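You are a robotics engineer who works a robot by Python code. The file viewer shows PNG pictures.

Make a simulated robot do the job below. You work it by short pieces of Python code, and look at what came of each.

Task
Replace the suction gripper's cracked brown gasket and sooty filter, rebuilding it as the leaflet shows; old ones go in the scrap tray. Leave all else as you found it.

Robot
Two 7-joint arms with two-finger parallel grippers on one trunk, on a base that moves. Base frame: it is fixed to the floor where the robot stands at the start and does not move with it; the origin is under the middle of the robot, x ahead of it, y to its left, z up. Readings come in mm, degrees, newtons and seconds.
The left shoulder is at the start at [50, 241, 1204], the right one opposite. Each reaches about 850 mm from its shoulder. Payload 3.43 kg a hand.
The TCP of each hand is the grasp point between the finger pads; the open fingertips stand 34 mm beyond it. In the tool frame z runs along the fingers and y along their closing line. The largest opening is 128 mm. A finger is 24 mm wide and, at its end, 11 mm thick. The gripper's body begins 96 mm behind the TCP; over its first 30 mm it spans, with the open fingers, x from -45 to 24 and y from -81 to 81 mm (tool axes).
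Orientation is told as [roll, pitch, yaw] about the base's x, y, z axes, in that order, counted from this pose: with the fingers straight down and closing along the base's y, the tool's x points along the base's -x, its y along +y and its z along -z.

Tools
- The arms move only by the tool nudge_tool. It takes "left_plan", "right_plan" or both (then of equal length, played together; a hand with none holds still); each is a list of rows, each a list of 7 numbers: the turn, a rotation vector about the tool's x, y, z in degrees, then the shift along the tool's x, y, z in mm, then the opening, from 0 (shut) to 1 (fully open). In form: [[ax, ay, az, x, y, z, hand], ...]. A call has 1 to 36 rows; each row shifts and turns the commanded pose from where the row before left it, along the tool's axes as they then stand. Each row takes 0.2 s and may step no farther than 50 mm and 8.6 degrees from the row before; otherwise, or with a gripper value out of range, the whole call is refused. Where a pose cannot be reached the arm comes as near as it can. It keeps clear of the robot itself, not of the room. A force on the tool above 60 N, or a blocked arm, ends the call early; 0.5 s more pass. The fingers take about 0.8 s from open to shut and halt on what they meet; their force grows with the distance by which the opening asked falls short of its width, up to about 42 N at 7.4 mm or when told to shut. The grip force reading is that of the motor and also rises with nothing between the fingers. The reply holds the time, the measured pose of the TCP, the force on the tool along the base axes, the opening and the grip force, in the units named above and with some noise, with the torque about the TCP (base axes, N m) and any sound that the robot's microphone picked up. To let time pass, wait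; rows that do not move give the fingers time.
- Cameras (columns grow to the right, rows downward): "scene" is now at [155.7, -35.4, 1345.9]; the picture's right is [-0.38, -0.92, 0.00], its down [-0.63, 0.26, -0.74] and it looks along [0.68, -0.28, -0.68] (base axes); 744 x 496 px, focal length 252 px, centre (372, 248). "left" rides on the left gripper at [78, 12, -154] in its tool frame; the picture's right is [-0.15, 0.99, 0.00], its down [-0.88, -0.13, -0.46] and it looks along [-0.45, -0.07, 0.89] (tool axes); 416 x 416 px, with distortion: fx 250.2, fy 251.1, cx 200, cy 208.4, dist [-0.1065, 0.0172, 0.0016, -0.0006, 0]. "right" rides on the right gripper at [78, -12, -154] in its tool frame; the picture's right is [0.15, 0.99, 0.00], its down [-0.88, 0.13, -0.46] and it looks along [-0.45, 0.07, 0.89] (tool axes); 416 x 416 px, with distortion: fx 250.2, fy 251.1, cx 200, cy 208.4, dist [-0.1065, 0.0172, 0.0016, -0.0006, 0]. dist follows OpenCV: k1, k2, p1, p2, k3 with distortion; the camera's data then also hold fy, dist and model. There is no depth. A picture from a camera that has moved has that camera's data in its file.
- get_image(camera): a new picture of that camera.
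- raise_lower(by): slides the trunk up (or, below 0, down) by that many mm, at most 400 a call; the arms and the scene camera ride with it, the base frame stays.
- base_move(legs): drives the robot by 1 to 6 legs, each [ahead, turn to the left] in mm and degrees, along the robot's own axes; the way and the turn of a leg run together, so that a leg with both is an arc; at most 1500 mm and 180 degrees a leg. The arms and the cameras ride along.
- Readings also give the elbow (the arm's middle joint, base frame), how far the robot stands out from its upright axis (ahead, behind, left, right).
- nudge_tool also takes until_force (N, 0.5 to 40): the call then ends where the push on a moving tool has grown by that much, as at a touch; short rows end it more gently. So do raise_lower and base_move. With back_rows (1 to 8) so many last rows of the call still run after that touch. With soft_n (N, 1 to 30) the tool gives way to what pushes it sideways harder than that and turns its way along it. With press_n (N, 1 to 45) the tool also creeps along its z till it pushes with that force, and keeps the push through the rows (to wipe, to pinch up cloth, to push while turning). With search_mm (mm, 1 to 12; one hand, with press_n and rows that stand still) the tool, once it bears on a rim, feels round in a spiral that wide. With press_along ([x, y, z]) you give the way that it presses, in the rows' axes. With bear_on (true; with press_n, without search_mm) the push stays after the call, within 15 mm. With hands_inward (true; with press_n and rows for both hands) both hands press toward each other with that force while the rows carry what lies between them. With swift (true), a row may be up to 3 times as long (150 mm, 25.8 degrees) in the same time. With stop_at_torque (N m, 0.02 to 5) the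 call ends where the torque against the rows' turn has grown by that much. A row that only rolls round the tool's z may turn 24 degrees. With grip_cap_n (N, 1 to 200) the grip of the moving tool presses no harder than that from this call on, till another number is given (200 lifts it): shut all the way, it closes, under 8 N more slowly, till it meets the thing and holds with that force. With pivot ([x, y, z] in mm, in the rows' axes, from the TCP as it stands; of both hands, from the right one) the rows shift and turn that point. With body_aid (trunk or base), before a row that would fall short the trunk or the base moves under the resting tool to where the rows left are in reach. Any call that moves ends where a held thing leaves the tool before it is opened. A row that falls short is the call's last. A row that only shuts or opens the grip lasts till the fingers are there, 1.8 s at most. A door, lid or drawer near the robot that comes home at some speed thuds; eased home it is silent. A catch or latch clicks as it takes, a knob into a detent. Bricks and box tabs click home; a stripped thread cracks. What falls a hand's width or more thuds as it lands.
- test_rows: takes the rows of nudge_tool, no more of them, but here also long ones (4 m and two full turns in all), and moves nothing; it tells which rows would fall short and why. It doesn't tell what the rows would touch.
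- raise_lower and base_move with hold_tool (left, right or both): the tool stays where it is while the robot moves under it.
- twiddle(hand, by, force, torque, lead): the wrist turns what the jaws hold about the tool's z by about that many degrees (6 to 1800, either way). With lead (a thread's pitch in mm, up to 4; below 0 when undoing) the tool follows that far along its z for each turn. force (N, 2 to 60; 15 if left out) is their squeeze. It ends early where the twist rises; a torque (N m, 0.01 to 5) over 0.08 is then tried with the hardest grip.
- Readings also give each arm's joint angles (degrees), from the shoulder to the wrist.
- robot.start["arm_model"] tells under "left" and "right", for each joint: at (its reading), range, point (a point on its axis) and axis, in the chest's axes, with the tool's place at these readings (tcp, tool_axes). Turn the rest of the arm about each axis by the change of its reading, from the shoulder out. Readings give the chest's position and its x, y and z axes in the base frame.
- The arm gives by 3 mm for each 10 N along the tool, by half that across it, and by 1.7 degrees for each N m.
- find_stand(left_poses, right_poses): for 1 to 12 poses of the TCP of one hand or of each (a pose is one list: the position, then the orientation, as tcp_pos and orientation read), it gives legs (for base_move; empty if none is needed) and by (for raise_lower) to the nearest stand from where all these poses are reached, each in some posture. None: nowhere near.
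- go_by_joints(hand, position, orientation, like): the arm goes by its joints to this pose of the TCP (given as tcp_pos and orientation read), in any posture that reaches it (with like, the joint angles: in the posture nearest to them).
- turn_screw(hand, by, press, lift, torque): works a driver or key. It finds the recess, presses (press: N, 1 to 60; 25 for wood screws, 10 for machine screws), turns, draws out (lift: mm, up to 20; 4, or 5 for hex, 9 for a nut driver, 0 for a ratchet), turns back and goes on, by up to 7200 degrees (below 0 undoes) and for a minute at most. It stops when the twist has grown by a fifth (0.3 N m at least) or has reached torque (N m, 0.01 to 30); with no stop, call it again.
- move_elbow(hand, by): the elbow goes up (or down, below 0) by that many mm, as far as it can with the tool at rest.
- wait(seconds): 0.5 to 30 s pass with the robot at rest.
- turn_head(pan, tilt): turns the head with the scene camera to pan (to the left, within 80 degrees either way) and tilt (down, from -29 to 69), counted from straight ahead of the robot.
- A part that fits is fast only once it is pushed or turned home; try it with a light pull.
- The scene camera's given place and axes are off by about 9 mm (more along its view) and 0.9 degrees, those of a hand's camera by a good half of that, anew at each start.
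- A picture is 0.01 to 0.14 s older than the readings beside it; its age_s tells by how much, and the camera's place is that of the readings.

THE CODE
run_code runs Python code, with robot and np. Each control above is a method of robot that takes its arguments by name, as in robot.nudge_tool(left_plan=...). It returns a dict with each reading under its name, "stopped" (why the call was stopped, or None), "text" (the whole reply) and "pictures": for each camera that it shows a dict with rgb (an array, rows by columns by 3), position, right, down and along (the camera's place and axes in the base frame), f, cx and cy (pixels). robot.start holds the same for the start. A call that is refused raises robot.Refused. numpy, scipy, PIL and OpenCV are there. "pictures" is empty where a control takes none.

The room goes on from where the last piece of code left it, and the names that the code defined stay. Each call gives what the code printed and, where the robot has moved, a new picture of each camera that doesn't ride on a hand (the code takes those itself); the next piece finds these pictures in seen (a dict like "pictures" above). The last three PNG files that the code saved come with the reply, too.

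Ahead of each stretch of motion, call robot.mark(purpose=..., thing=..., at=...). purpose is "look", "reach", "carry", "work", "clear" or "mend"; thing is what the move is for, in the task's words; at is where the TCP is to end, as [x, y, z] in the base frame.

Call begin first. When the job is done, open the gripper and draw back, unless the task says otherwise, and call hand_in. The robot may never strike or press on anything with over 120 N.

Request:
begin()

```text
The code runs in /workdir/runs/start0.
clock: 0.0
left_tcp_pos: [434.1, 72.8, 1120.3]
left_orientation: [0.1, 0.0, 0.1]
left_force: [0.0, 0.4, 0.0]
left_wrist_torque: [0.0, -0.02, 0.0]
left_finger_gap: 128.1
left_gripper_force: 0.1
left_joint angles: [113.9, 23.9, -92.8, 93.7, -67.7, 95.4, -109.5]
left_elbow: [319.5, 350.4, 1321.9]
right_tcp_pos: [298.9, -221.9, 1130.0]
right_orientation: [0.0, 0.1, 0.1]
right_force: [1.1, -1.2, 0.6]
right_wrist_torque: [0.01, -0.03, 0.02]
right_finger_gap: 128.1
right_gripper_force: 0.0
right_joint angles: [-10.6, 136.8, 35.7, 129.1, -42.7, 74.7, -127.8]
right_elbow: [108.0, -445.7, 1430.4]
trunk travel left (down, up): [-375.0, 26.0]
robot x, y, heading: [2.7, -0.6, -0.1]
stands out: [480.0, 280.0, 407.0, 516.0]
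chest position: [-0.3, 0.9, 1204.3]
chest axes: [[1.0, 0.0, 0.0], [0.0, 1.0, 0.0], [0.0, 0.0, 1.0]]
head pan, tilt: [-22.5, 42.6]
at 0 s; pictures: scene
```

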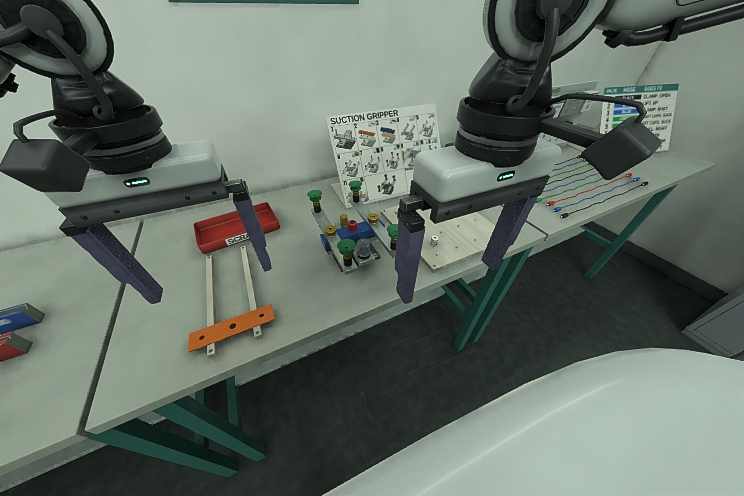

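```python
from PIL import Image
import json
print(robot.start.keys())
for k,v in robot.start.items():
    if k not in('pictures','text'): print(k, v)
def save(p,name,scale=1,crop=None):
    im=Image.fromarray(np.asarray(p['rgb']).astype(np.uint8))
    if crop: im=im.crop(crop)
    if scale!=1: im=im.resize((int(im.width*scale),int(im.height*scale)),Image.LANCZOS)
    im.save(name)
r=robot.get_image(camera='scene'); print(r.keys()); 
P0=r['pictures']['scene']; print({k:v for k,v in P0.items() if k!='rgb'})
save(P0,'s.png',4,(290,90,530,290))
L0=robot.get_image(camera='left')['pictures']['left']; save(L0,'l.png',2)
R0=robot.get_image(camera='right')['pictures']['right']; save(R0,'r.png',2)
print({k:v for k,v in R0.items() if k!='rgb'})
```

```text
dict_keys(['stopped', 'text', 'clock', 'left_tcp_pos', 'left_orientation', 'left_force', 'left_wrist_torque', 'left_finger_gap', 'left_gripper_force', 'left_joint angles', 'left_elbow', 'right_tcp_pos', 'right_orientation', 'right_force', 'right_wrist_torque', 'right_finger_gap', 'right_gripper_force', 'right_joint angles', 'right_elbow', 'trunk travel left (down, up)', 'robot x, y, heading', 'stands out', 'chest position', 'chest axes', 'head pan, tilt', 'pictures', 'arm_model'])
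stopped None
clock 0.0
left_tcp_pos [434.1, 72.8, 1120.3]
left_orientation [0.1, 0.0, 0.1]
left_force [0.0, 0.4, 0.0]
left_wrist_torque [0.0, -0.02, 0.0]
left_finger_gap 128.1
left_gripper_force 0.1
left_joint angles [113.9, 23.9, -92.8, 93.7, -67.7, 95.4, -109.5]
left_elbow [319.5, 350.4, 1321.9]
right_tcp_pos [298.9, -221.9, 1130.0]
right_orientation [0.0, 0.1, 0.1]
right_force [1.1, -1.2, 0.6]
right_wrist_torque [0.01, -0.03, 0.02]
right_finger_gap 128.1
right_gripper_force 0.0
right_joint angles [-10.6, 136.8, 35.7, 129.1, -42.7, 74.7, -127.8]
right_elbow [108.0, -445.7, 1430.4]
trunk travel left (down, up) [-375.0, 26.0]
robot x, y, heading [2.7, -0.6, -0.1]
stands out [480.0, 280.0, 407.0, 516.0]
chest position [-0.3, 0.9, 1204.3]
chest axes [[1.0, 0.0, 0.0], [0.0, 1.0, 0.0], [0.0, 0.0, 1.0]]
head pan, tilt [-22.5, 42.6]
arm_model {'left': {'at': [113.92, 23.92, -92.8, 93.75, -67.72, 95.41, -109.53], 'range': [[-66.0, 170.0], [-23.0, 147.0], [-147.0, 147.0], [2.0, 144.0], [-164.0, 164.0], [-115.0, 115.0], [-172.0, 172.0]], 'point': [[50.0, 176.7, 0.0], [50.0, 241.1, 0.0], [127.7, 278.9, 34.5], [316.8, 348.6, 117.3], [366.2, 265.5, 133.9], [434.4, 74.2, 153.3], [434.4, 74.2, 98.3]], 'axis': [[0.0, -1.0, 0.0], [-0.4054, 0.0, 0.9141], [-0.8356, -0.4054, -0.3706], [0.3868, 0.0447, -0.9211], [-0.3346, 0.9376, -0.095], [0.9418, 0.3361, 0.0003], [-0.0005, 0.0007, 1.0]], 'slides': [False, False, False, False, False, False, False], 'tcp': [434.5, 74.0, -82.7], 'tool_axes': [[-1.0, -0.0019, -0.0005], [-0.0019, 1.0, -0.0007], [0.0005, -0.0007, -1.0]]}, 'right': {'at': [-10.63, 136.84, 35.71, 129.08, -42.66, 74.71, -127.83], 'range': [[-66.0, 170.0], [-23.0, 147.0], [-147.0, 147.0], [2.0, 144.0], [-164.0, 164.0], [-115.0, 115.0], [-172.0, 172.0]], 'point': [[50.0, -176.8, 0.0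], [50.0, -241.2, 0.0], [62.5, -304.8, 66.7], [109.2, -444.7, 227.1], [179.1, -376.8, 216.0], [299.8, -221.4, 162.2], [299.8, -221.4, 107.2]], 'axis': [[0.0, -1.0, 0.0], [-0.9828, 0.0, 0.1845], [0.1346, -0.684, 0.7169], [-0.4712, 0.5923, 0.6536], [0.5918, 0.7618, -0.2637], [-0.7897, 0.6135, -0.0001], [0.0001, 0.0, -1.0]], 'slides': [False, False, False, False, False, False, False], 'tcp': [299.8, -221.4, -73.8], 'tool_axes': [[-1.0, 0.0001, -0.0001], [0.0001, 1.0, 0.0], [0.0001, 0.0, -1.0]]}}
dict_keys(['stopped', 'text', 'taken', 'pictures'])
{'position': array([ 155.7,  -35.4, 1345.9]), 'right': array([-0.3819, -0.9242,  0.    ]), 'down': array([-0.6261,  0.2587, -0.7355]), 'along': array([ 0.6798, -0.2809, -0.6775]), 'f': 251.5, 'cx': 372.0, 'cy': 248.0, 'age_s': 0.043}
{'position': array([ 222. , -233.5, 1284. ]), 'right': array([-1.453e-01,  9.893e-01, -5.000e-04]), 'down': array([0.8804, 0.1295, 0.4562]), 'along': array([ 0.4514,  0.0658, -0.8899]), 'f': 250.2, 'cx': 200.0, 'cy': 208.4, 'fy': 251.1, 'dist': array([-0.1065,  0.0172,  0.0016, -0.0006,  0.    ]), 'model': 'radial', 'age_s': 0.039}
at 0 s; pictures: s.png, l.png, r.png
```

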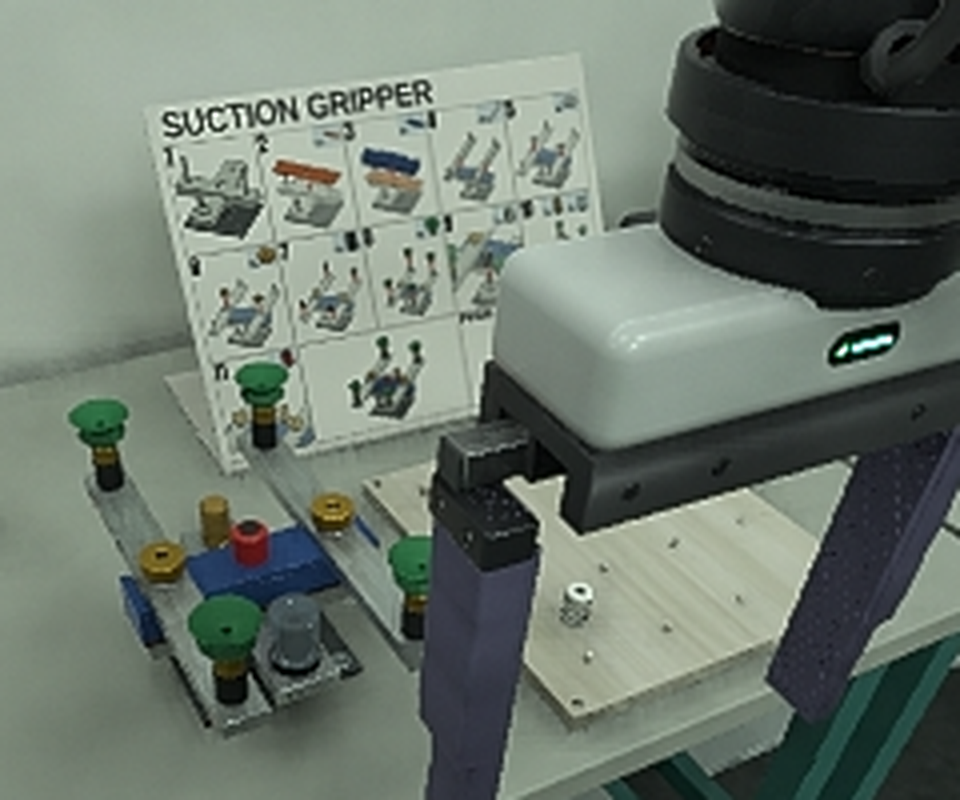

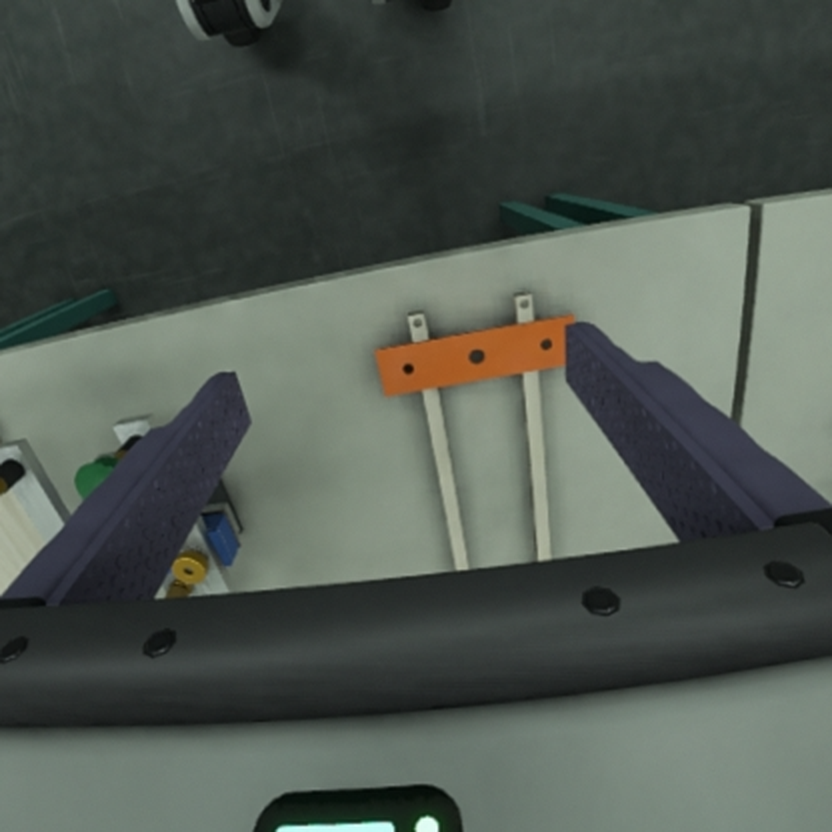

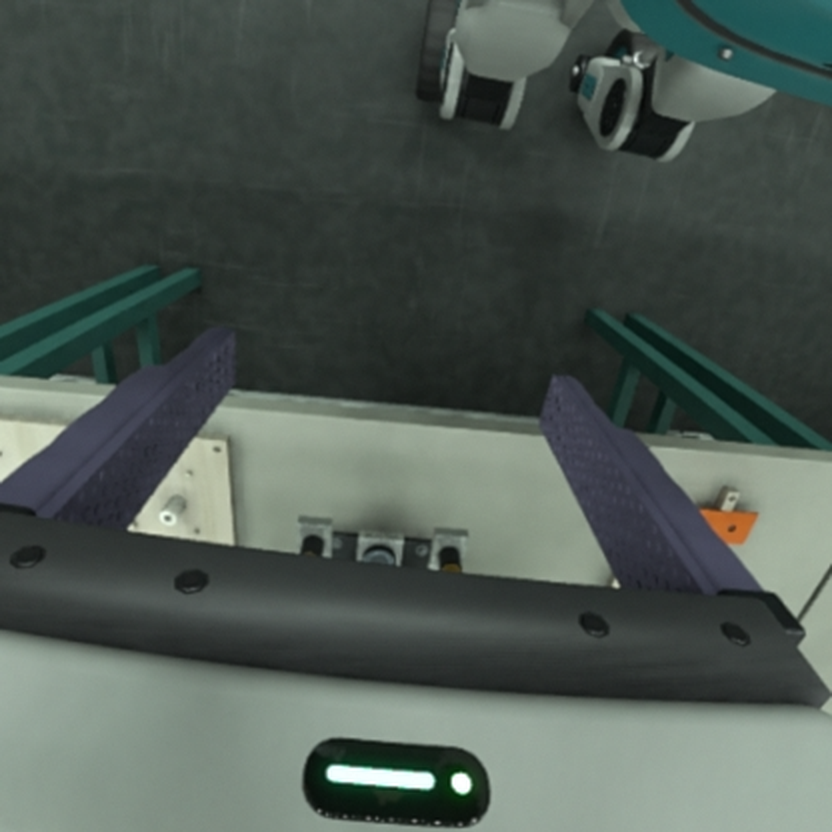

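```python
import cv2
from scipy.spatial.transform import Rotation as Rot
def ray(p,u,v):
    if 'dist' in p:
        K=np.array([[p['f'],0,p['cx']],[0,p['fy'],p['cy']],[0,0,1.]])
        xy=cv2.undistortPoints(np.array([[[u,v]]],float),K,np.array(p['dist'],float))[0,0]
    else: xy=np.array([(u-p['cx'])/p['f'],(v-p['cy'])/p['f']])
    d=xy[0]*np.array(p['right'])+xy[1]*np.array(p['down'])+np.array(p['along'])
    return np.array(p['position'],float),d/np.linalg.norm(d)
def onz(p,u,v,z):
    o,d=ray(p,u,v); return o+d*(z-o[2])/d[2]
def tri(*obs):
    A=np.zeros((3,3));b=np.zeros(3);rs=[]
    for p,u,v in obs:
        o,d=ray(p,u,v);M=np.eye(3)-np.outer(d,d);A+=M;b+=M@o;rs.append((M,o))
    X=np.linalg.solve(A,b)
    return X.round(1),[round(float(np.linalg.norm(M@(X-o))),1) for M,o in rs]
def proj(p,X):
    X=np.atleast_2d(np.array(X,float))-np.array(p['position'])
    x=X@np.array(p['right']);y=X@np.array(p['down']);z=X@np.array(p['along'])
    x=x/z;y=y/z
    if 'dist' in p:
        k1,k2,p1,p2,k3=p['dist'];r2=x*x+y*y;g=1+k1*r2+k2*r2*r2
        x,y=x*g+2*p1*x*y+p2*(r2+2*x*x),y*g+p1*(r2+2*y*y)+2*p2*x*y
    return np.stack([p['cx']+p['f']*x,p['cy']+p.get('fy',p['f'])*y],-1).squeeze()
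print('gasket centre',tri((P0,233,326),(L0,238,178)))
print('gasket hole L',tri((P0,202,336),(L0,273,172),(R0,366,264)))
print('gasket hole R',tri((P0,262,316),(L0,204,184)))
print('filter top',tri((P0,434.5,237.8),(R0,84,258)))
print('board corner',tri((P0,433,268),(R0,113,219)))
save(P0,'s.png',3,(160,80,560,380))
save(P0,'s2.png',4,(480,60,744,260))
```

```text
gasket centre (array([510.1, 124.2, 883.8]), [1.7, 1.7])
gasket hole L (array([515.1, 185. , 871.5]), [4.4, 4.4, 2.2])
gasket hole R (array([512.5,  67.3, 883.5]), [1.0, 1.0])
filter top (array([ 638. , -454.1,  822. ]), [8.5, 8.5])
board corner (array([ 520.7, -377.7,  825.6]), [12.7, 12.7])
at 0 s; pictures: s.png, s2.png
```

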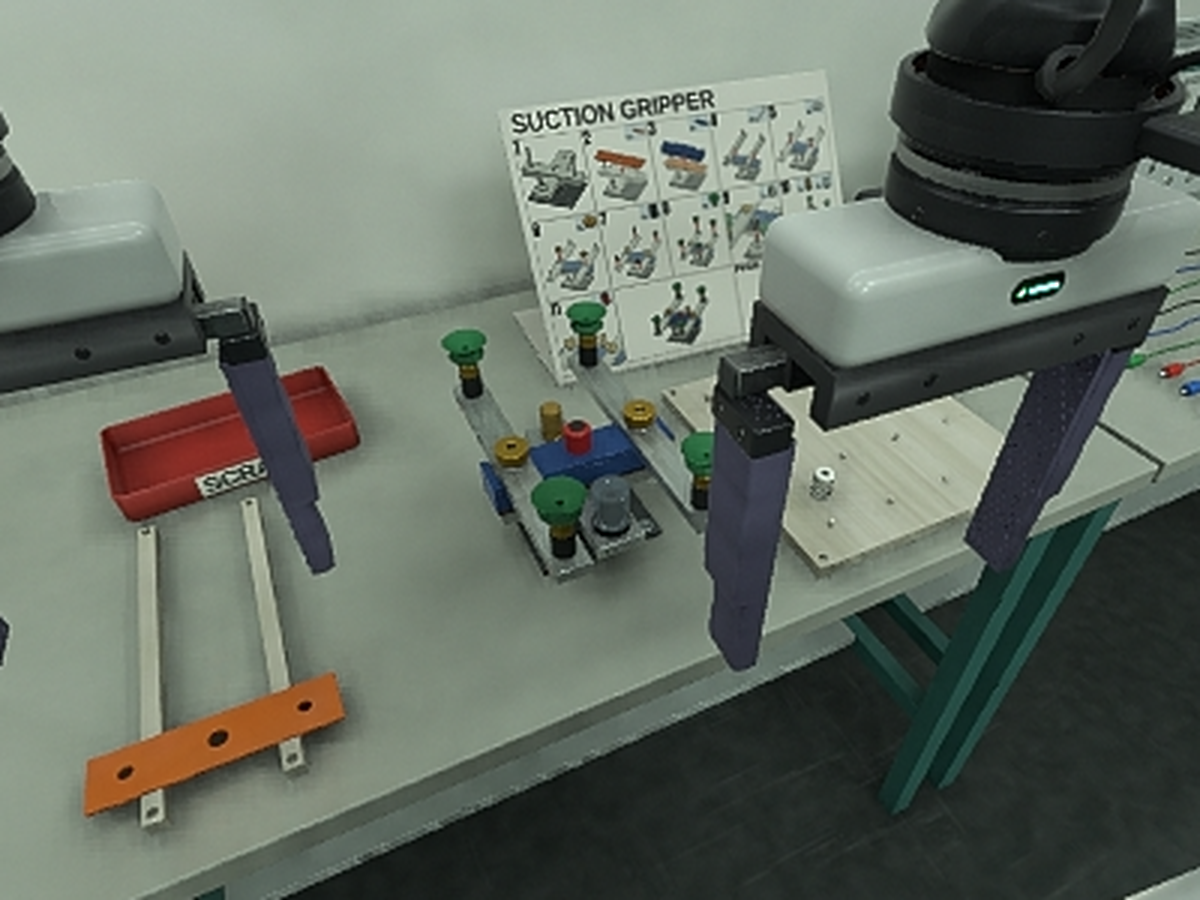

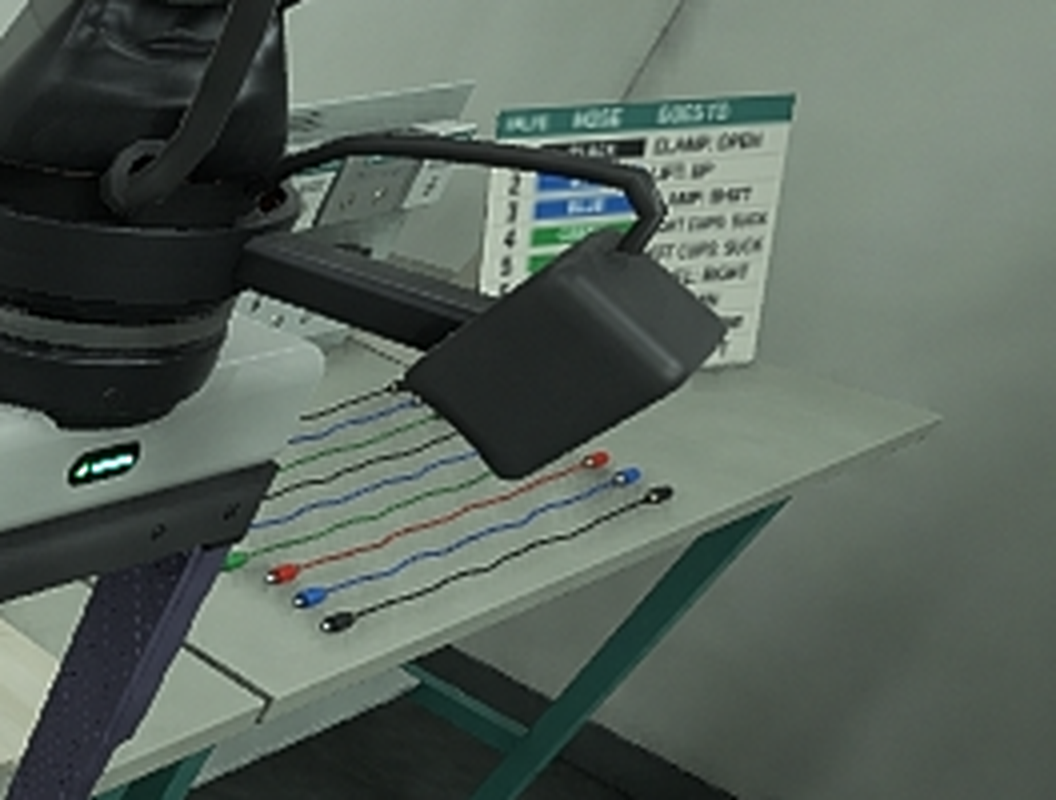

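```python
def S3(u,v): return (160+u/3,80+v/3)
for n,(u,v),z in [('tray FL',(130,520),860),('tray FR',(358,440),860),('tray BL',(102,430),885),('tray BR',(323,368),885),
 ('rail L far',(147,530),870),('rail L near',(152,815),870),('rail R far',(248,502),870),('rail R near',(292,758),870),
 ('leaf BL',(560,385),860),('board FL',(822,570),870),('board BL',(665,392),870),('filter',(822,490),875),
 ('base FL',(548,575),865),('base FR',(660,530),865),('edge',(135,897),860),('edge2',(1160,465),860),('wall',(300,335),860),
 ('cupFL',(558,495),975),('cupBL',(464,342),975),('cupBR',(585,315),975),('cupFR',(703,448),975),('red',(577,428),950)]:
    print(n,onz(P0,*S3(u,v),z).round())
for n,(u,v),z in [('edgeL',(0,352),860),('edgeR',(748,205),860),('gask',(476,356),875)]:
    print(n,onz(L0,u/2,v/2,z).round())
for n,(u,v),z in [('edgeL',(0,376),860),('edgeR',(830,452),860),('wheel',(500,128),50),('wheel',(680,160),50),('teal',(700,60),300)]:
    print(n,onz(R0,u/2,v/2,z).round())
print(robot.find_stand(left_poses=[[510,124,880,0,0,0],[690,100,900,0,0,0],[720,-110,950,0,0,0],[600,-170,900,0,0,0]],right_poses=[[720,-230,950,0,0,0],[720,-550,880,0,0,0],[500,-400,880,0,0,0]]))
import inspect
print([m for m in dir(robot) if not m.startswith('_')])
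```

```text
tray FL [803. 206. 860.]
tray FR [846.  -6. 860.]
tray BL [926. 229. 885.]
tray BR [960.  12. 885.]
rail L far [769. 186. 870.]
rail L near [479. 168. 870.]
rail R far [774. 101. 870.]
rail R near [487.  82. 870.]
leaf BL [ 863. -233.  860.]
board FL [ 496. -347.  870.]
board BL [ 790. -333.  870.]
filter [ 579. -400.  875.]
base FL [ 584. -131.  865.]
base FR [ 598. -242.  865.]
edge [434. 179. 860.]
edge2 [ 495. -747.  860.]
wall [1094.   34.  860.]
cupFL [ 559. -140.  975.]
cupBL [ 799. -125.  975.]
cupBR [ 804. -248.  975.]
cupFR [ 568. -263.  975.]
red [ 663. -189.  950.]
edgeL [ 447. -308.  860.]
edgeR [417. 363. 860.]
gask [513. 127. 875.]
edgeL [ 449. -596.  860.]
edgeR [411. 262. 860.]
wheel [107. -27.  50.]
wheel [ 94. 402.  50.]
teal [-45. 256. 300.]
{'stopped': None, 'text': 'legs: [[0.0, -33.7], [270.4, 0.0], [0.0, 33.7]]\nby: 0.0', 'legs': [[0.0, -33.7], [270.4, 0.0], [0.0, 33.7]], 'by': 0.0, 'pictures': {}}
['Refused', 'start']
at 0 s; pictures: scene
```

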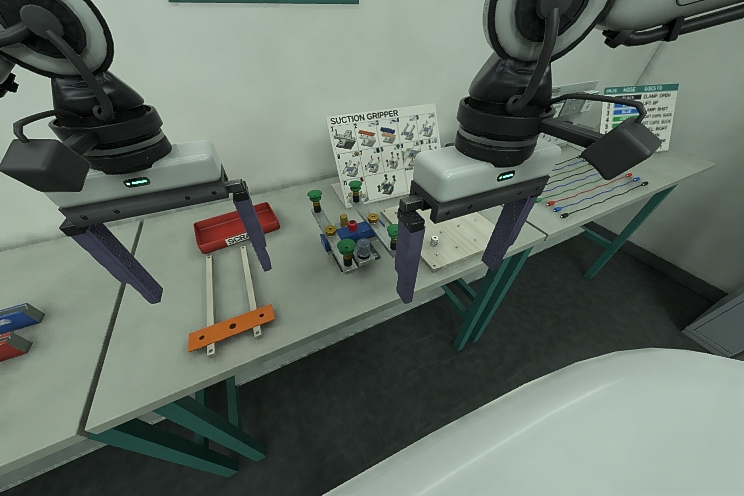

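```python
print(tri((L0,240/2,44/2),(R0,660/2,160/2)))
print(tri((L0,240/2,44/2),(R0,490/2,126/2)))
print(tri((L0,435/2,10/2),(R0,660/2,160/2)))
# table legs
print('leg',tri((L0,500/2,207/2),(R0,588/2,315/2),(P0,238,474)))
print('leg2',tri((R0,200/2,275/2),(P0,455,348)))
for uv in [(238,474),(265,458),(455,348),(470,340),(587,280)]: print(uv,onz(P0,*uv,0).round())
save(R0,'r.png',4,(180,0,416,130))
```

```text
(array([211.4, -21.7, 818.6]), [34.7, 34.7])
(array([ 151.4, -112.9,  455.5]), [7.1, 7.1])
(array([148.5, 165.4, 439.1]), [8.0, 8.0])
leg (array([470.9, 319.9,  78.2]), [24.6, 40.3, 63.9])
leg2 (array([ 535.1, -667.3,   90.9]), [16.5, 16.5])
(238, 474) [478. 411.   0.]
(265, 458) [489. 307.   0.]
(455, 348) [ 579. -706.    0.]
(470, 340) [ 585. -812.    0.]
(587, 280) [  633. -1847.     0.]
at 0 s; pictures: r.png
```

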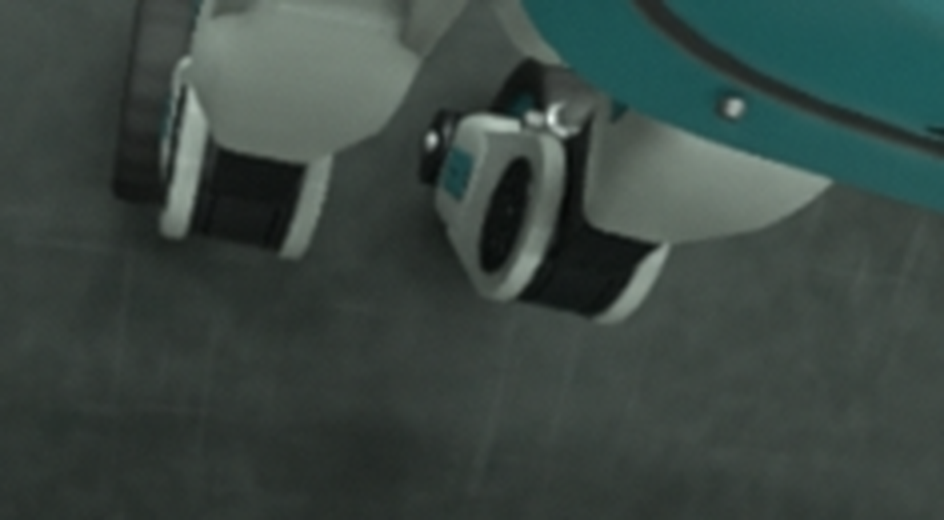

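```python
RD=np.diag([-1.,1,-1])
def o2R(o): return Rot.from_euler('xyz',o,degrees=True).as_matrix()@RD
def R2o(R): return Rot.from_matrix(R@RD).as_euler('xyz',degrees=True)
ST=dict(robot.start)
def upd(r):
    for k,v in r.items():
        if k not in('pictures',): ST[k]=v
    return r
def pose(h): return np.array(ST[h+'_tcp_pos'],float),o2R(ST[h+'_orientation'])
def show(h=None):
    for hh in ([h] if h else ['left','right']):
        print(hh,'p',ST[hh+'_tcp_pos'],'o',ST[hh+'_orientation'],'F',ST[hh+'_force'],'T',ST[hh+'_wrist_torque'],'gap',ST[hh+'_finger_gap'],'gf',ST[hh+'_gripper_force'],'q',ST[hh+'_joint angles'])
    print('t',ST['clock'],'stopped',ST['stopped'],'base',ST['robot x, y, heading'],'chest',ST['chest position'])
def simlegs(legs):
    x,y,h=ST['robot x, y, heading'];h=np.radians(h)
    for a,t in legs:
        t=np.radians(t);c=a*np.sinc(t/2/np.pi);x+=c*np.cos(h+t/2);y+=c*np.sin(h+t/2);h+=t
    return round(x),round(y),round(np.degrees(h),1)
legs=[[142,-66],[146,68.5]]
print(simlegs(legs))
robot.mark(purpose='reach',thing='suction gripper',at=[530,-360,1130])
r=upd(robot.base_move(legs=legs)); print(r['text'])
```

```text
(232, -146, np.float64(2.4))
clock: 6.5
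left_tcp_pos: [661.1, -64.8, 1120.5]
left_orientation: [0.0, 0.0, 1.7]
left_force: [-0.1, 0.1, 0.8]
left_wrist_torque: [-0.04, 0.05, -0.01]
left_finger_gap: 128.1
left_gripper_force: 0.1
left_joint angles: [113.8, 23.9, -92.7, 93.8, -67.8, 95.4, -109.4]
left_elbow: [537.4, 205.7, 1318.3]
right_tcp_pos: [533.9, -364.2, 1129.9]
right_orientation: [0.0, 0.0, 1.5]
right_force: [0.6, -0.4, -0.5]
right_wrist_torque: [0.03, 0.02, 0.03]
right_finger_gap: 128.1
right_gripper_force: 0.0
right_joint angles: [-10.6, 136.8, 35.7, 129.1, -42.7, 74.8, -127.8]
right_elbow: [350.1, -594.0, 1428.7]
trunk travel left (down, up): [-375.0, 26.0]
robot x, y, heading: [226.4, -151.6, 1.2]
stands out: [479.0, 280.0, 407.0, 516.0]
chest position: [228.5, -151.7, 1203.5]
chest axes: [[0.9997, 0.0257, 0.0], [-0.0257, 0.9997, 0.0002], [0.0, -0.0002, 1.0]]
head pan, tilt: [-22.5, 42.6]
at 6 s; pictures: scene
```

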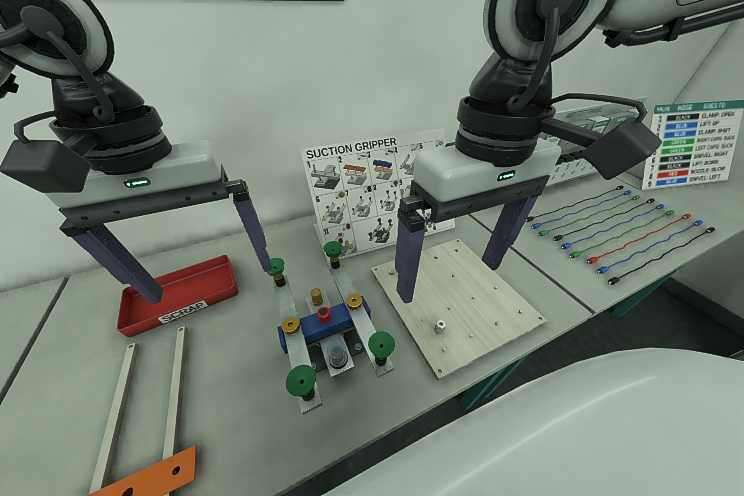

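```python
def grab(c): return robot.get_image(camera=c)['pictures'][c]
def grabn(c,n=4):
    ps=[grab(c) for _ in range(n)]
    p=dict(ps[-1]); p['rgb']=np.mean([q['rgb'] for q in ps],0).round().astype(np.uint8)
    for k in('position','right','down','along'): p[k]=np.mean([q[k] for q in ps],0)
    return p
P1=grabn('scene');L1=grabn('left');R1=grabn('right')
save(P1,'s.png',4,(260,200,560,430)); save(L1,'l.png',2); save(R1,'r.png',2)
```

```text
at 6 s; pictures: s.png, l.png, r.png
```

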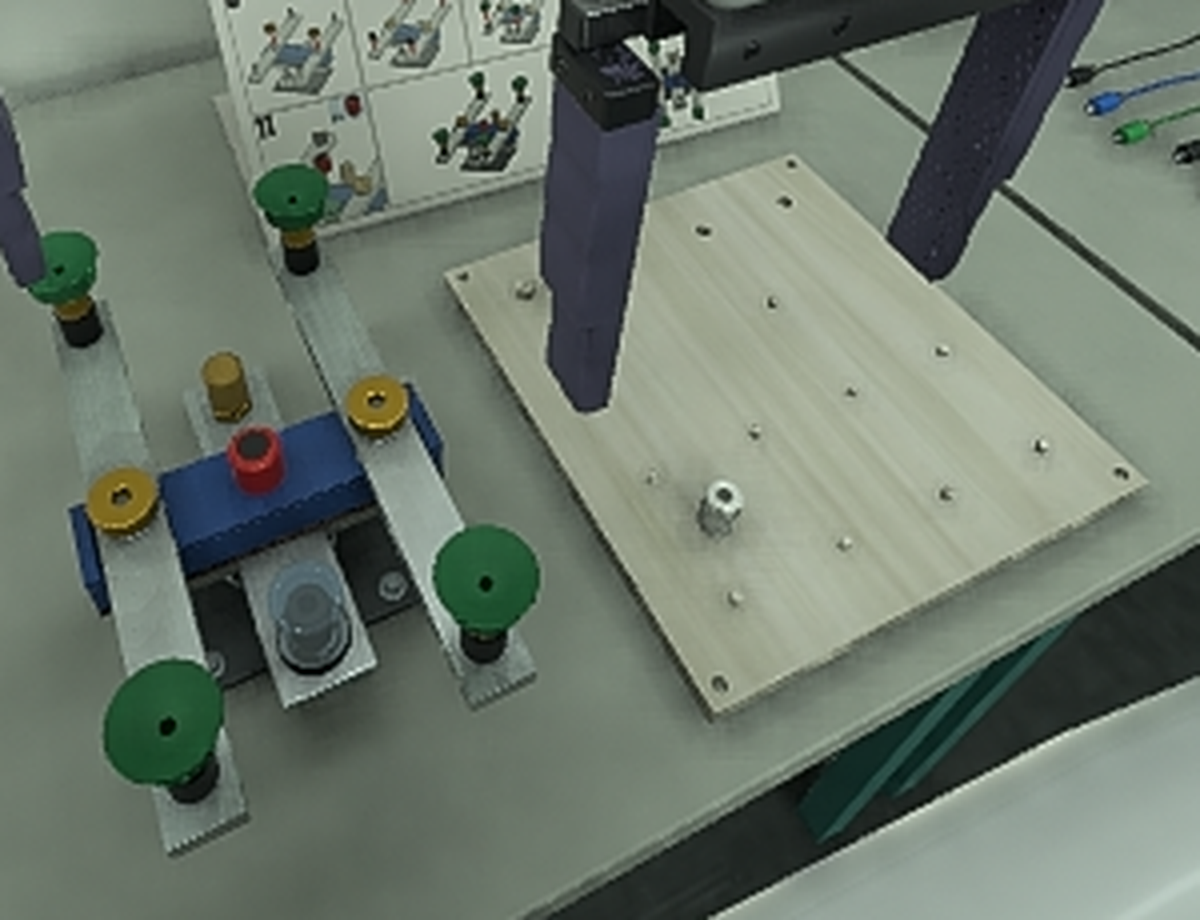

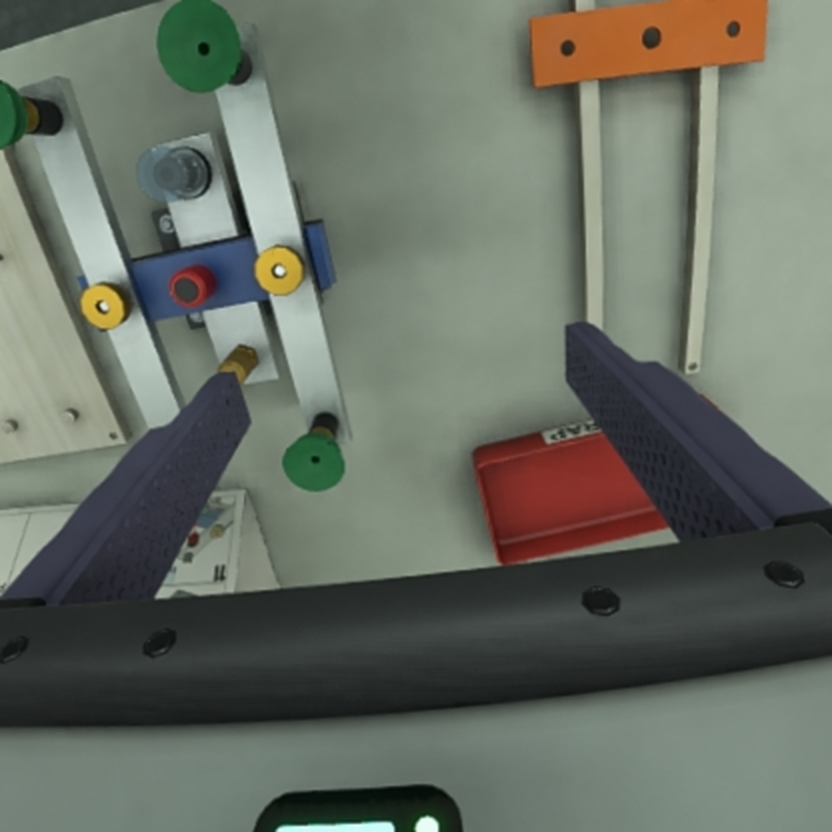

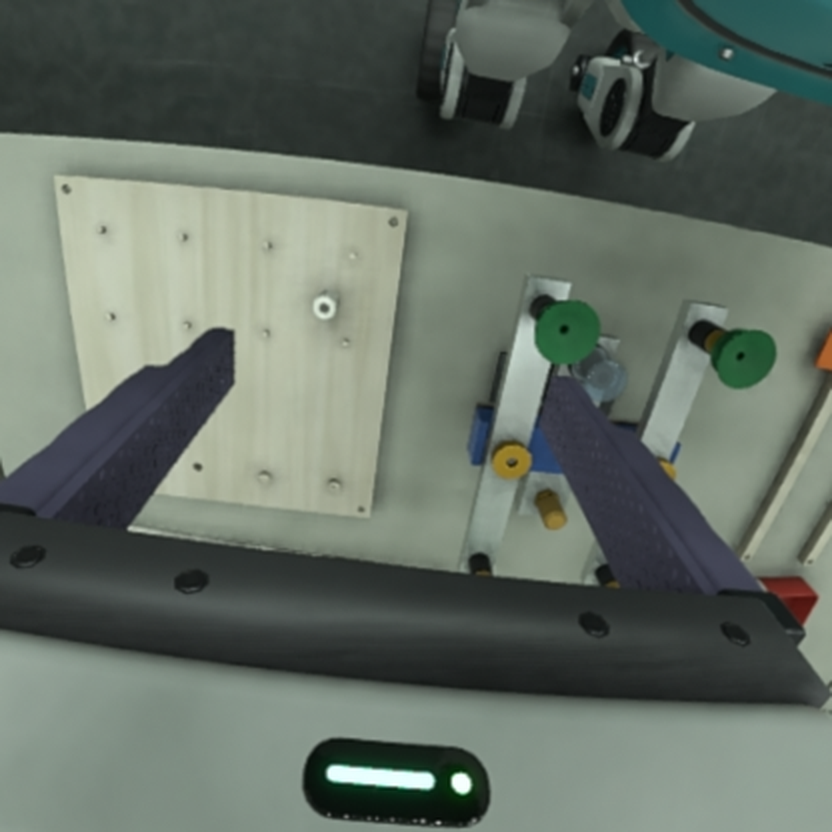

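```python
def s4(u,v): return (P1,260+u/4-.375,200+v/4-.375)
def l2(u,v): return (L1,u/2-.25,v/2-.25)
def r2(u,v): return (R1,u/2-.25,v/2-.25)
F={'cupFL':[s4(167,726),l2(203,48),r2(740,356)],'cupFR':[s4(485,583),r2(564,329)],
'cupBL':[s4(59,269),l2(315,459)],'nutL':[s4(121,497),l2(279,270)],'nutR':[s4(376,400),l2(103,306),r2(511,462)],
'red':[s4(255,444),l2(187,288)],'filter':[s4(724,494),r2(324,308)],
'bFL':[s4(719,683),r2(393,222)],'bFR':[s4(1121,472),r2(66,188)],'bBL':[s4(462,276),r2(361,509),l2(113,435)],
'barLnear':[s4(168,849),r2(726,306)],'barRnear':[s4(534,674),r2(527,275)],
'leafBL':[s4(277,250),l2(244,490)],'gask':[(P1,128.5,492),l2(652,37),(P0,233,326),(L0,238,178)]}
for k,v in F.items(): print(k,*tri(*v), tri(*[o for o in v if o[0] is not P1]) if len(v)>2 else '')
print('leafTL',tri((P1,302,149),(P0,326.5,117)))
print('leafTR',tri((P1,444,128.5),(P0,435,103.5)))
print('leafBL',tri((P1,329,262),(P0,346.5,208)))
print('leafBR',onz(P1,455,227,860))
save(P1,'s.png',6,(290,115,470,275))
```

```text
cupFL [ 522.2 -144.1 1003.3] [7.9, 5.5, 6.0] (array([ 518.3, -145.3,  997.4]), [3.0, 3.0])
cupFR [ 536.2 -259.2  988.4] [7.9, 7.9] 
cupBL [ 738.2 -128.8 1013.3] [0.1, 0.1] 
nutL [ 629.2 -134.5  985.2] [2.2, 2.2] 
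nutR [ 641.4 -255.   969. ] [10.3, 5.5, 7.1] (array([ 639. , -260.2,  964.2]), [2.2, 2.2])
red [ 631.3 -189.8  988.9] [2.3, 2.3] 
filter [ 583.9 -418.4  875.8] [10.7, 10.7] 
bFL [ 508.2 -372.3  858.6] [10.8, 10.8] 
bFR [ 518.6 -625.   880.3] [13.8, 13.8] 
bBL [ 779.7 -355.3  871.8] [13.3, 8.8, 5.9] (array([ 778.7, -362.8,  865.3]), [1.7, 1.7])
barLnear [ 506.2 -131.1  948.1] [7.7, 7.7] 
barRnear [ 517.7 -275.3  934.2] [9.3, 9.3] 
leafBL [ 841.  -239.2  885.5] [0.4, 0.4] 
gask [518.8 124.4 872.3] [12.1, 6.4, 2.3, 5.5] (array([513.5, 125.3, 878.3]), [0.6, 1.8, 2.2])
leafTL (array([1052.9, -244.4, 1098. ]), [2.6, 2.6])
leafTR (array([ 997.2, -626.9, 1118.8]), [1.8, 1.8])
leafBL (array([ 888. , -242.9,  841.8]), [3.3, 3.3])
leafBR [ 875.07081882 -648.7415873   860.        ]
at 6 s; pictures: s.png
```

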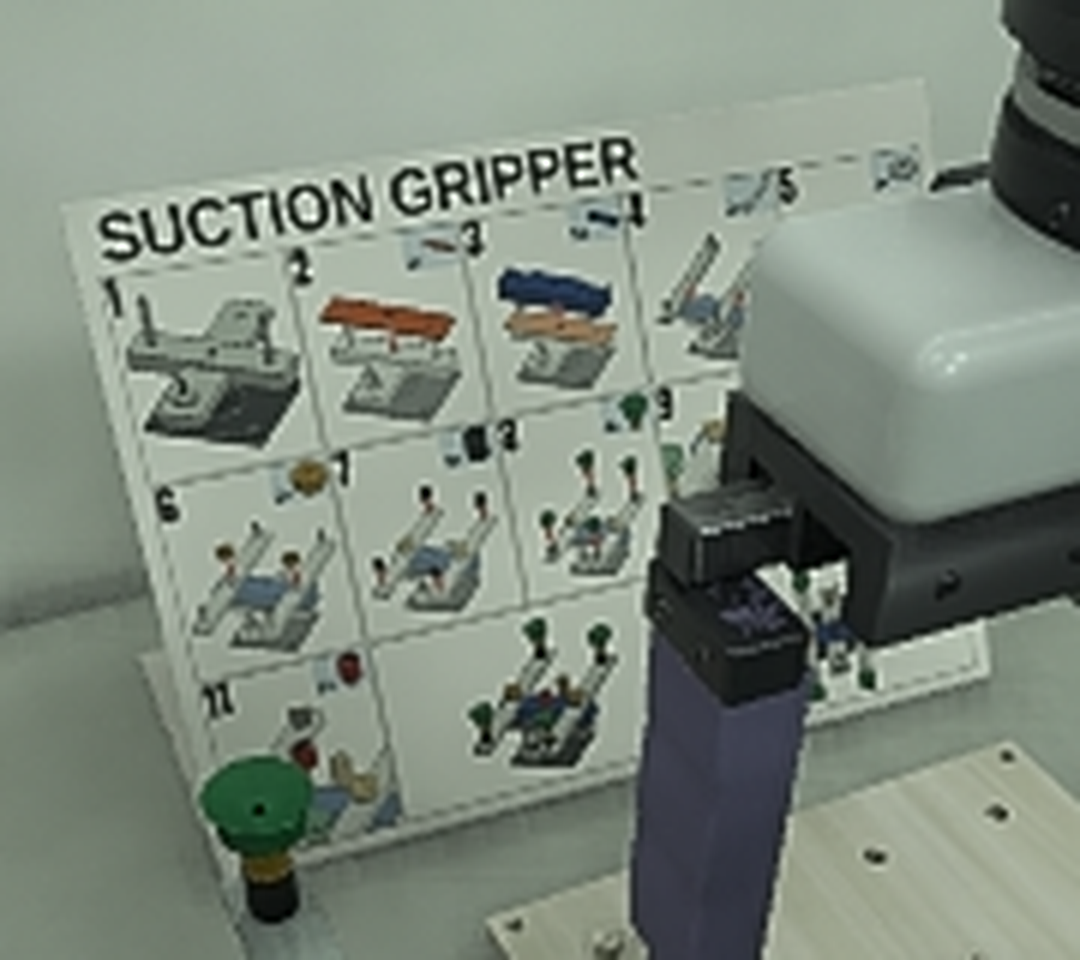

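```python
from scipy.spatial.transform import Slerp
GR={'left':1.0,'right':1.0}   # last commanded opening
def rows_from(p0,R0,poses):
    rows=[];p,R=p0,R0
    for q,Q,g in poses:
        rv=Rot.from_matrix(R.T@Q).as_rotvec(degrees=True);d=R.T@(np.array(q)-p)
        rows.append([*map(float,rv),*map(float,d),float(np.clip(g,0,1))]);p,R=np.array(q,float),Q
    return rows
def path(h,wps,step=42,astep=7.5,blend=30,n=None,start=None,ease=True):
    """wps: list of (pos, orientation or None, opening in mm or None). Rounded corners, eased ends."""
    p0,R0=start or pose(h); P=[p0];Rs=[R0];G=[GR[h]]
    for w in wps:
        P.append(np.array(w[0],float))
        o=w[1] if len(w)>1 else None
        Rs.append(Rs[-1] if o is None else (o if np.shape(o)==(3,3) else o2R(o)))
        g=w[2] if len(w)>2 else None
        G.append(G[-1] if g is None else g/128.)
    P=np.array(P);m=len(P)-1
    sl=Slerp(np.arange(m+1),Rot.from_matrix(np.array(Rs)))
    L=np.linalg.norm(np.diff(P,axis=0),axis=1)
    def pos(u):
        for i in range(1,m):
            b=min(blend,L[i-1]*.45,L[i]*.45)
            if b<1e-3: continue
            a0=i-b/L[i-1];a1=i+b/L[i]
            if a0<u<a1:
                t=0.5*(u-a0)/(i-a0) if u<i else 0.5+0.5*(u-i)/(a1-i)
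                A=P[i]+(P[i-1]-P[i])*b/L[i-1];B=P[i]+(P[i+1]-P[i])*b/L[i]
                return (1-t)**2*A+2*t*(1-t)*P[i]+t*t*B
        i=min(int(u),m-1);return P[i]+(P[i+1]-P[i])*(u-i)
    U=np.linspace(0,m,200*m+1);X=np.array([pos(u) for u in U]);Q=sl(U)
    steps=np.atleast_1d(step).astype(float)
    st=np.array([steps[min(int(u),len(steps)-1)] for u in U[:-1]])
    ds=np.maximum(np.linalg.norm(np.diff(X,axis=0),axis=1)/st,np.degrees((Q[:-1].inv()*Q[1:]).magnitude())/astep)+1e-9
    S=np.r_[0,np.cumsum(ds)]
    if ease and S[-1]>2:
        k=n or int(np.ceil(S[-1]+1.0)); w=np.ones(k); w[0]=.55; w[-1]=.45
    else:
        k=n or max(1,int(np.ceil(S[-1]))); w=np.ones(k)
    us=np.interp(np.cumsum(w)/w.sum()*S[-1],S,U); us[-1]=m
    poses=[(pos(u),sl(min(u,m)).as_matrix(),np.interp(u,np.arange(m+1),G)) for u in us]
    return rows_from(p0,R0,poses)
def nudge(h,rows,**kw):
    r=upd(robot.nudge_tool(**{h+'_plan':rows},**kw)); GR[h]=rows[-1][6]; return r
def go(h,wps,step=42,astep=7.5,blend=30,ease=True,quiet=False,**kw):
    rows=path(h,wps,step,astep,blend,ease=ease)
    for i in range(0,len(rows),36):
        r=nudge(h,rows[i:i+36],**kw)
        if r['stopped']: break
    if not quiet:
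        show(h); extra(r)
    return r
def extra(r):
    for l in r['text'].split('\n'):
        if not l.startswith(('clock','left_','right_','trunk travel','robot x','stands out','chest','head pan')): print('  >',l)
def test(h,wps,**kw):
    rows=path(h,wps,**kw); print(len(rows),'rows:',robot.test_rows(**{h+'_plan':rows[:36]})['text'])
# predicted view
def campose(h,p,R):
    s=1 if h=='left' else -1
    base=dict(R1); base['position']=p+R@np.array([78,12*s,-154.])
    base['right']=R@np.array([-.1453*s,.9893,0]);base['down']=R@np.array([-.8804,-.1295*s,-.4562]);base['along']=R@np.array([-.4514,-.0658*s,.8899]);return base
leaf=np.array([[865,-240,860],[875,-649,860],[995,-640,1112],[985,-240,1112]])
for p,o in [([835,-440,1060],[0,-52,-4]),([820,-440,1075],[0,-58,-4]),([830,-440,1085],[0,-62,-6])]:
    c=campose('right',np.array(p),o2R(o));print(c['position'].round(),proj(c,leaf).round().tolist())
test('right',[([820,-440,1075],[0,-58,-4],128)])
```

```text
[ 665. -440. 1093.] [[404.0, 55.0], [36.0, 20.0], [45.0, 252.0], [346.0, 288.0]]
[ 648. -440. 1090.] [[408.0, 38.0], [39.0, 0.0], [57.0, 228.0], [339.0, 263.0]]
[ 657. -434. 1088.] [[436.0, 5.0], [35.0, -25.0], [63.0, 212.0], [350.0, 251.0]]
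9 rows: every row is in reach
at 6 s; pictures: scene
```

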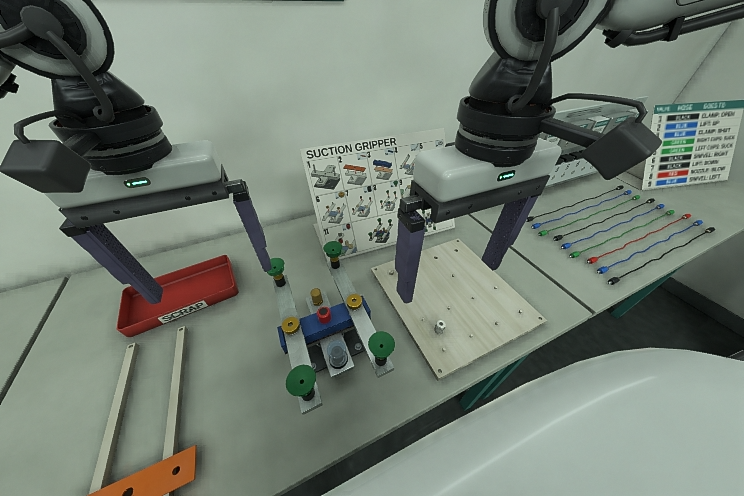

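```python
robot.mark(purpose='look',thing='leaflet',at=[830,-445,1075])
go('right',[([830,-445,1075],[0,-58,-5],128)])
R2=grabn('right',8);P2=grabn('scene')
im=Image.fromarray(R2['rgb']).rotate(180).crop((0,110,416,416)).resize((416*3,306*3),Image.LANCZOS);im.save('r.png')
```

```text
right p [831.5, -445.4, 1077.1] o [0.2, -58.0, -5.0] F [-0.3, 0.4, -0.8] T [0.05, -0.03, 0.02] gap 128.1 gf 0.0 q [-42.8, 130.2, 30.4, 117.9, -143.9, 46.2, -78.4]
t 8.7 stopped None base [226.5, -151.6, 1.2] chest [229.3, -151.1, 1202.6]
  > right joints allow a turn about the tool's z of: [270.0, -110.0]
at 9 s; pictures: scene, r.png
```

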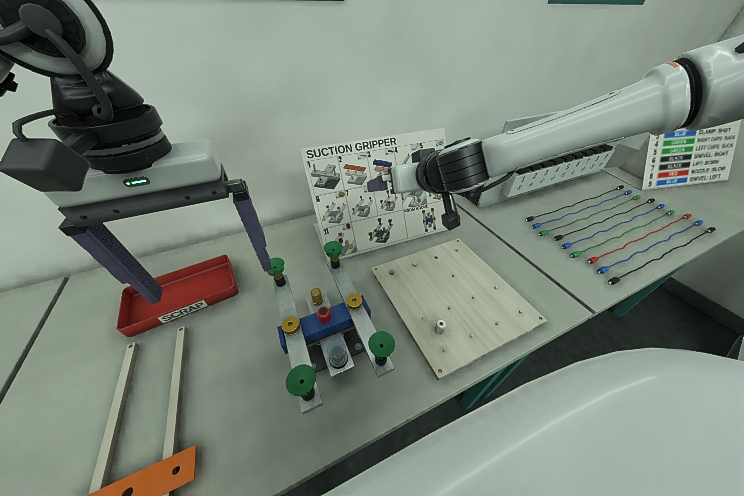

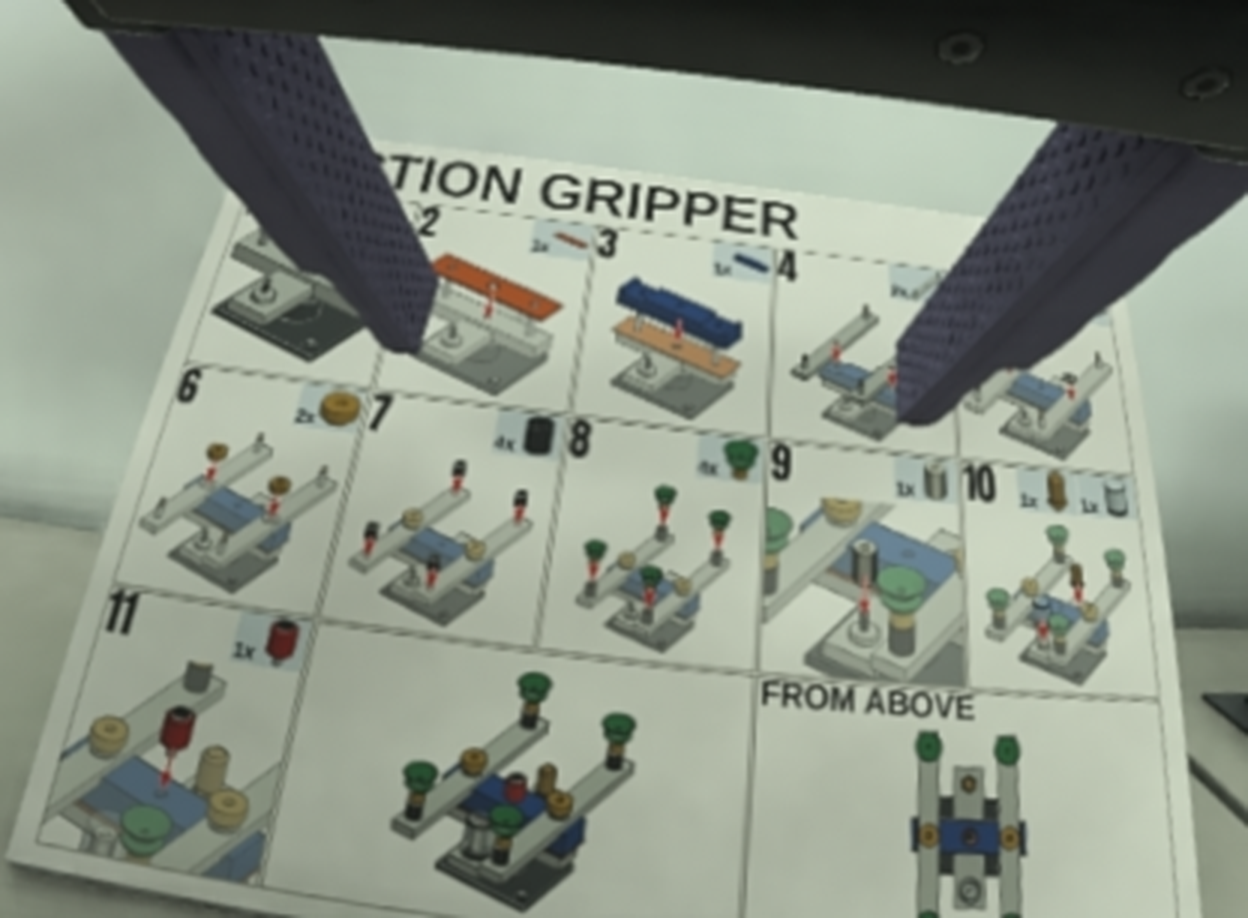

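```python
def sharp(a,s=1.2,k=1.0):
    a=a.astype(np.float32);return np.clip(a+k*(a-cv2.GaussianBlur(a,(0,0),s)),0,255).astype(np.uint8)
R2=grabn('right',16)
im=Image.fromarray(sharp(R2['rgb'],1.2,1.2)).rotate(180)
im.crop((35,220,200,330)).resize((165*7,110*7),Image.BICUBIC).save('a.png')
im.crop((235,190,400,350)).resize((165*7,160*7),Image.BICUBIC).save('b.png')
im.crop((60,165,270,260)).resize((210*6,95*6),Image.BICUBIC).save('c.png')
```

```text
at 9 s; pictures: a.png, b.png, c.png
```

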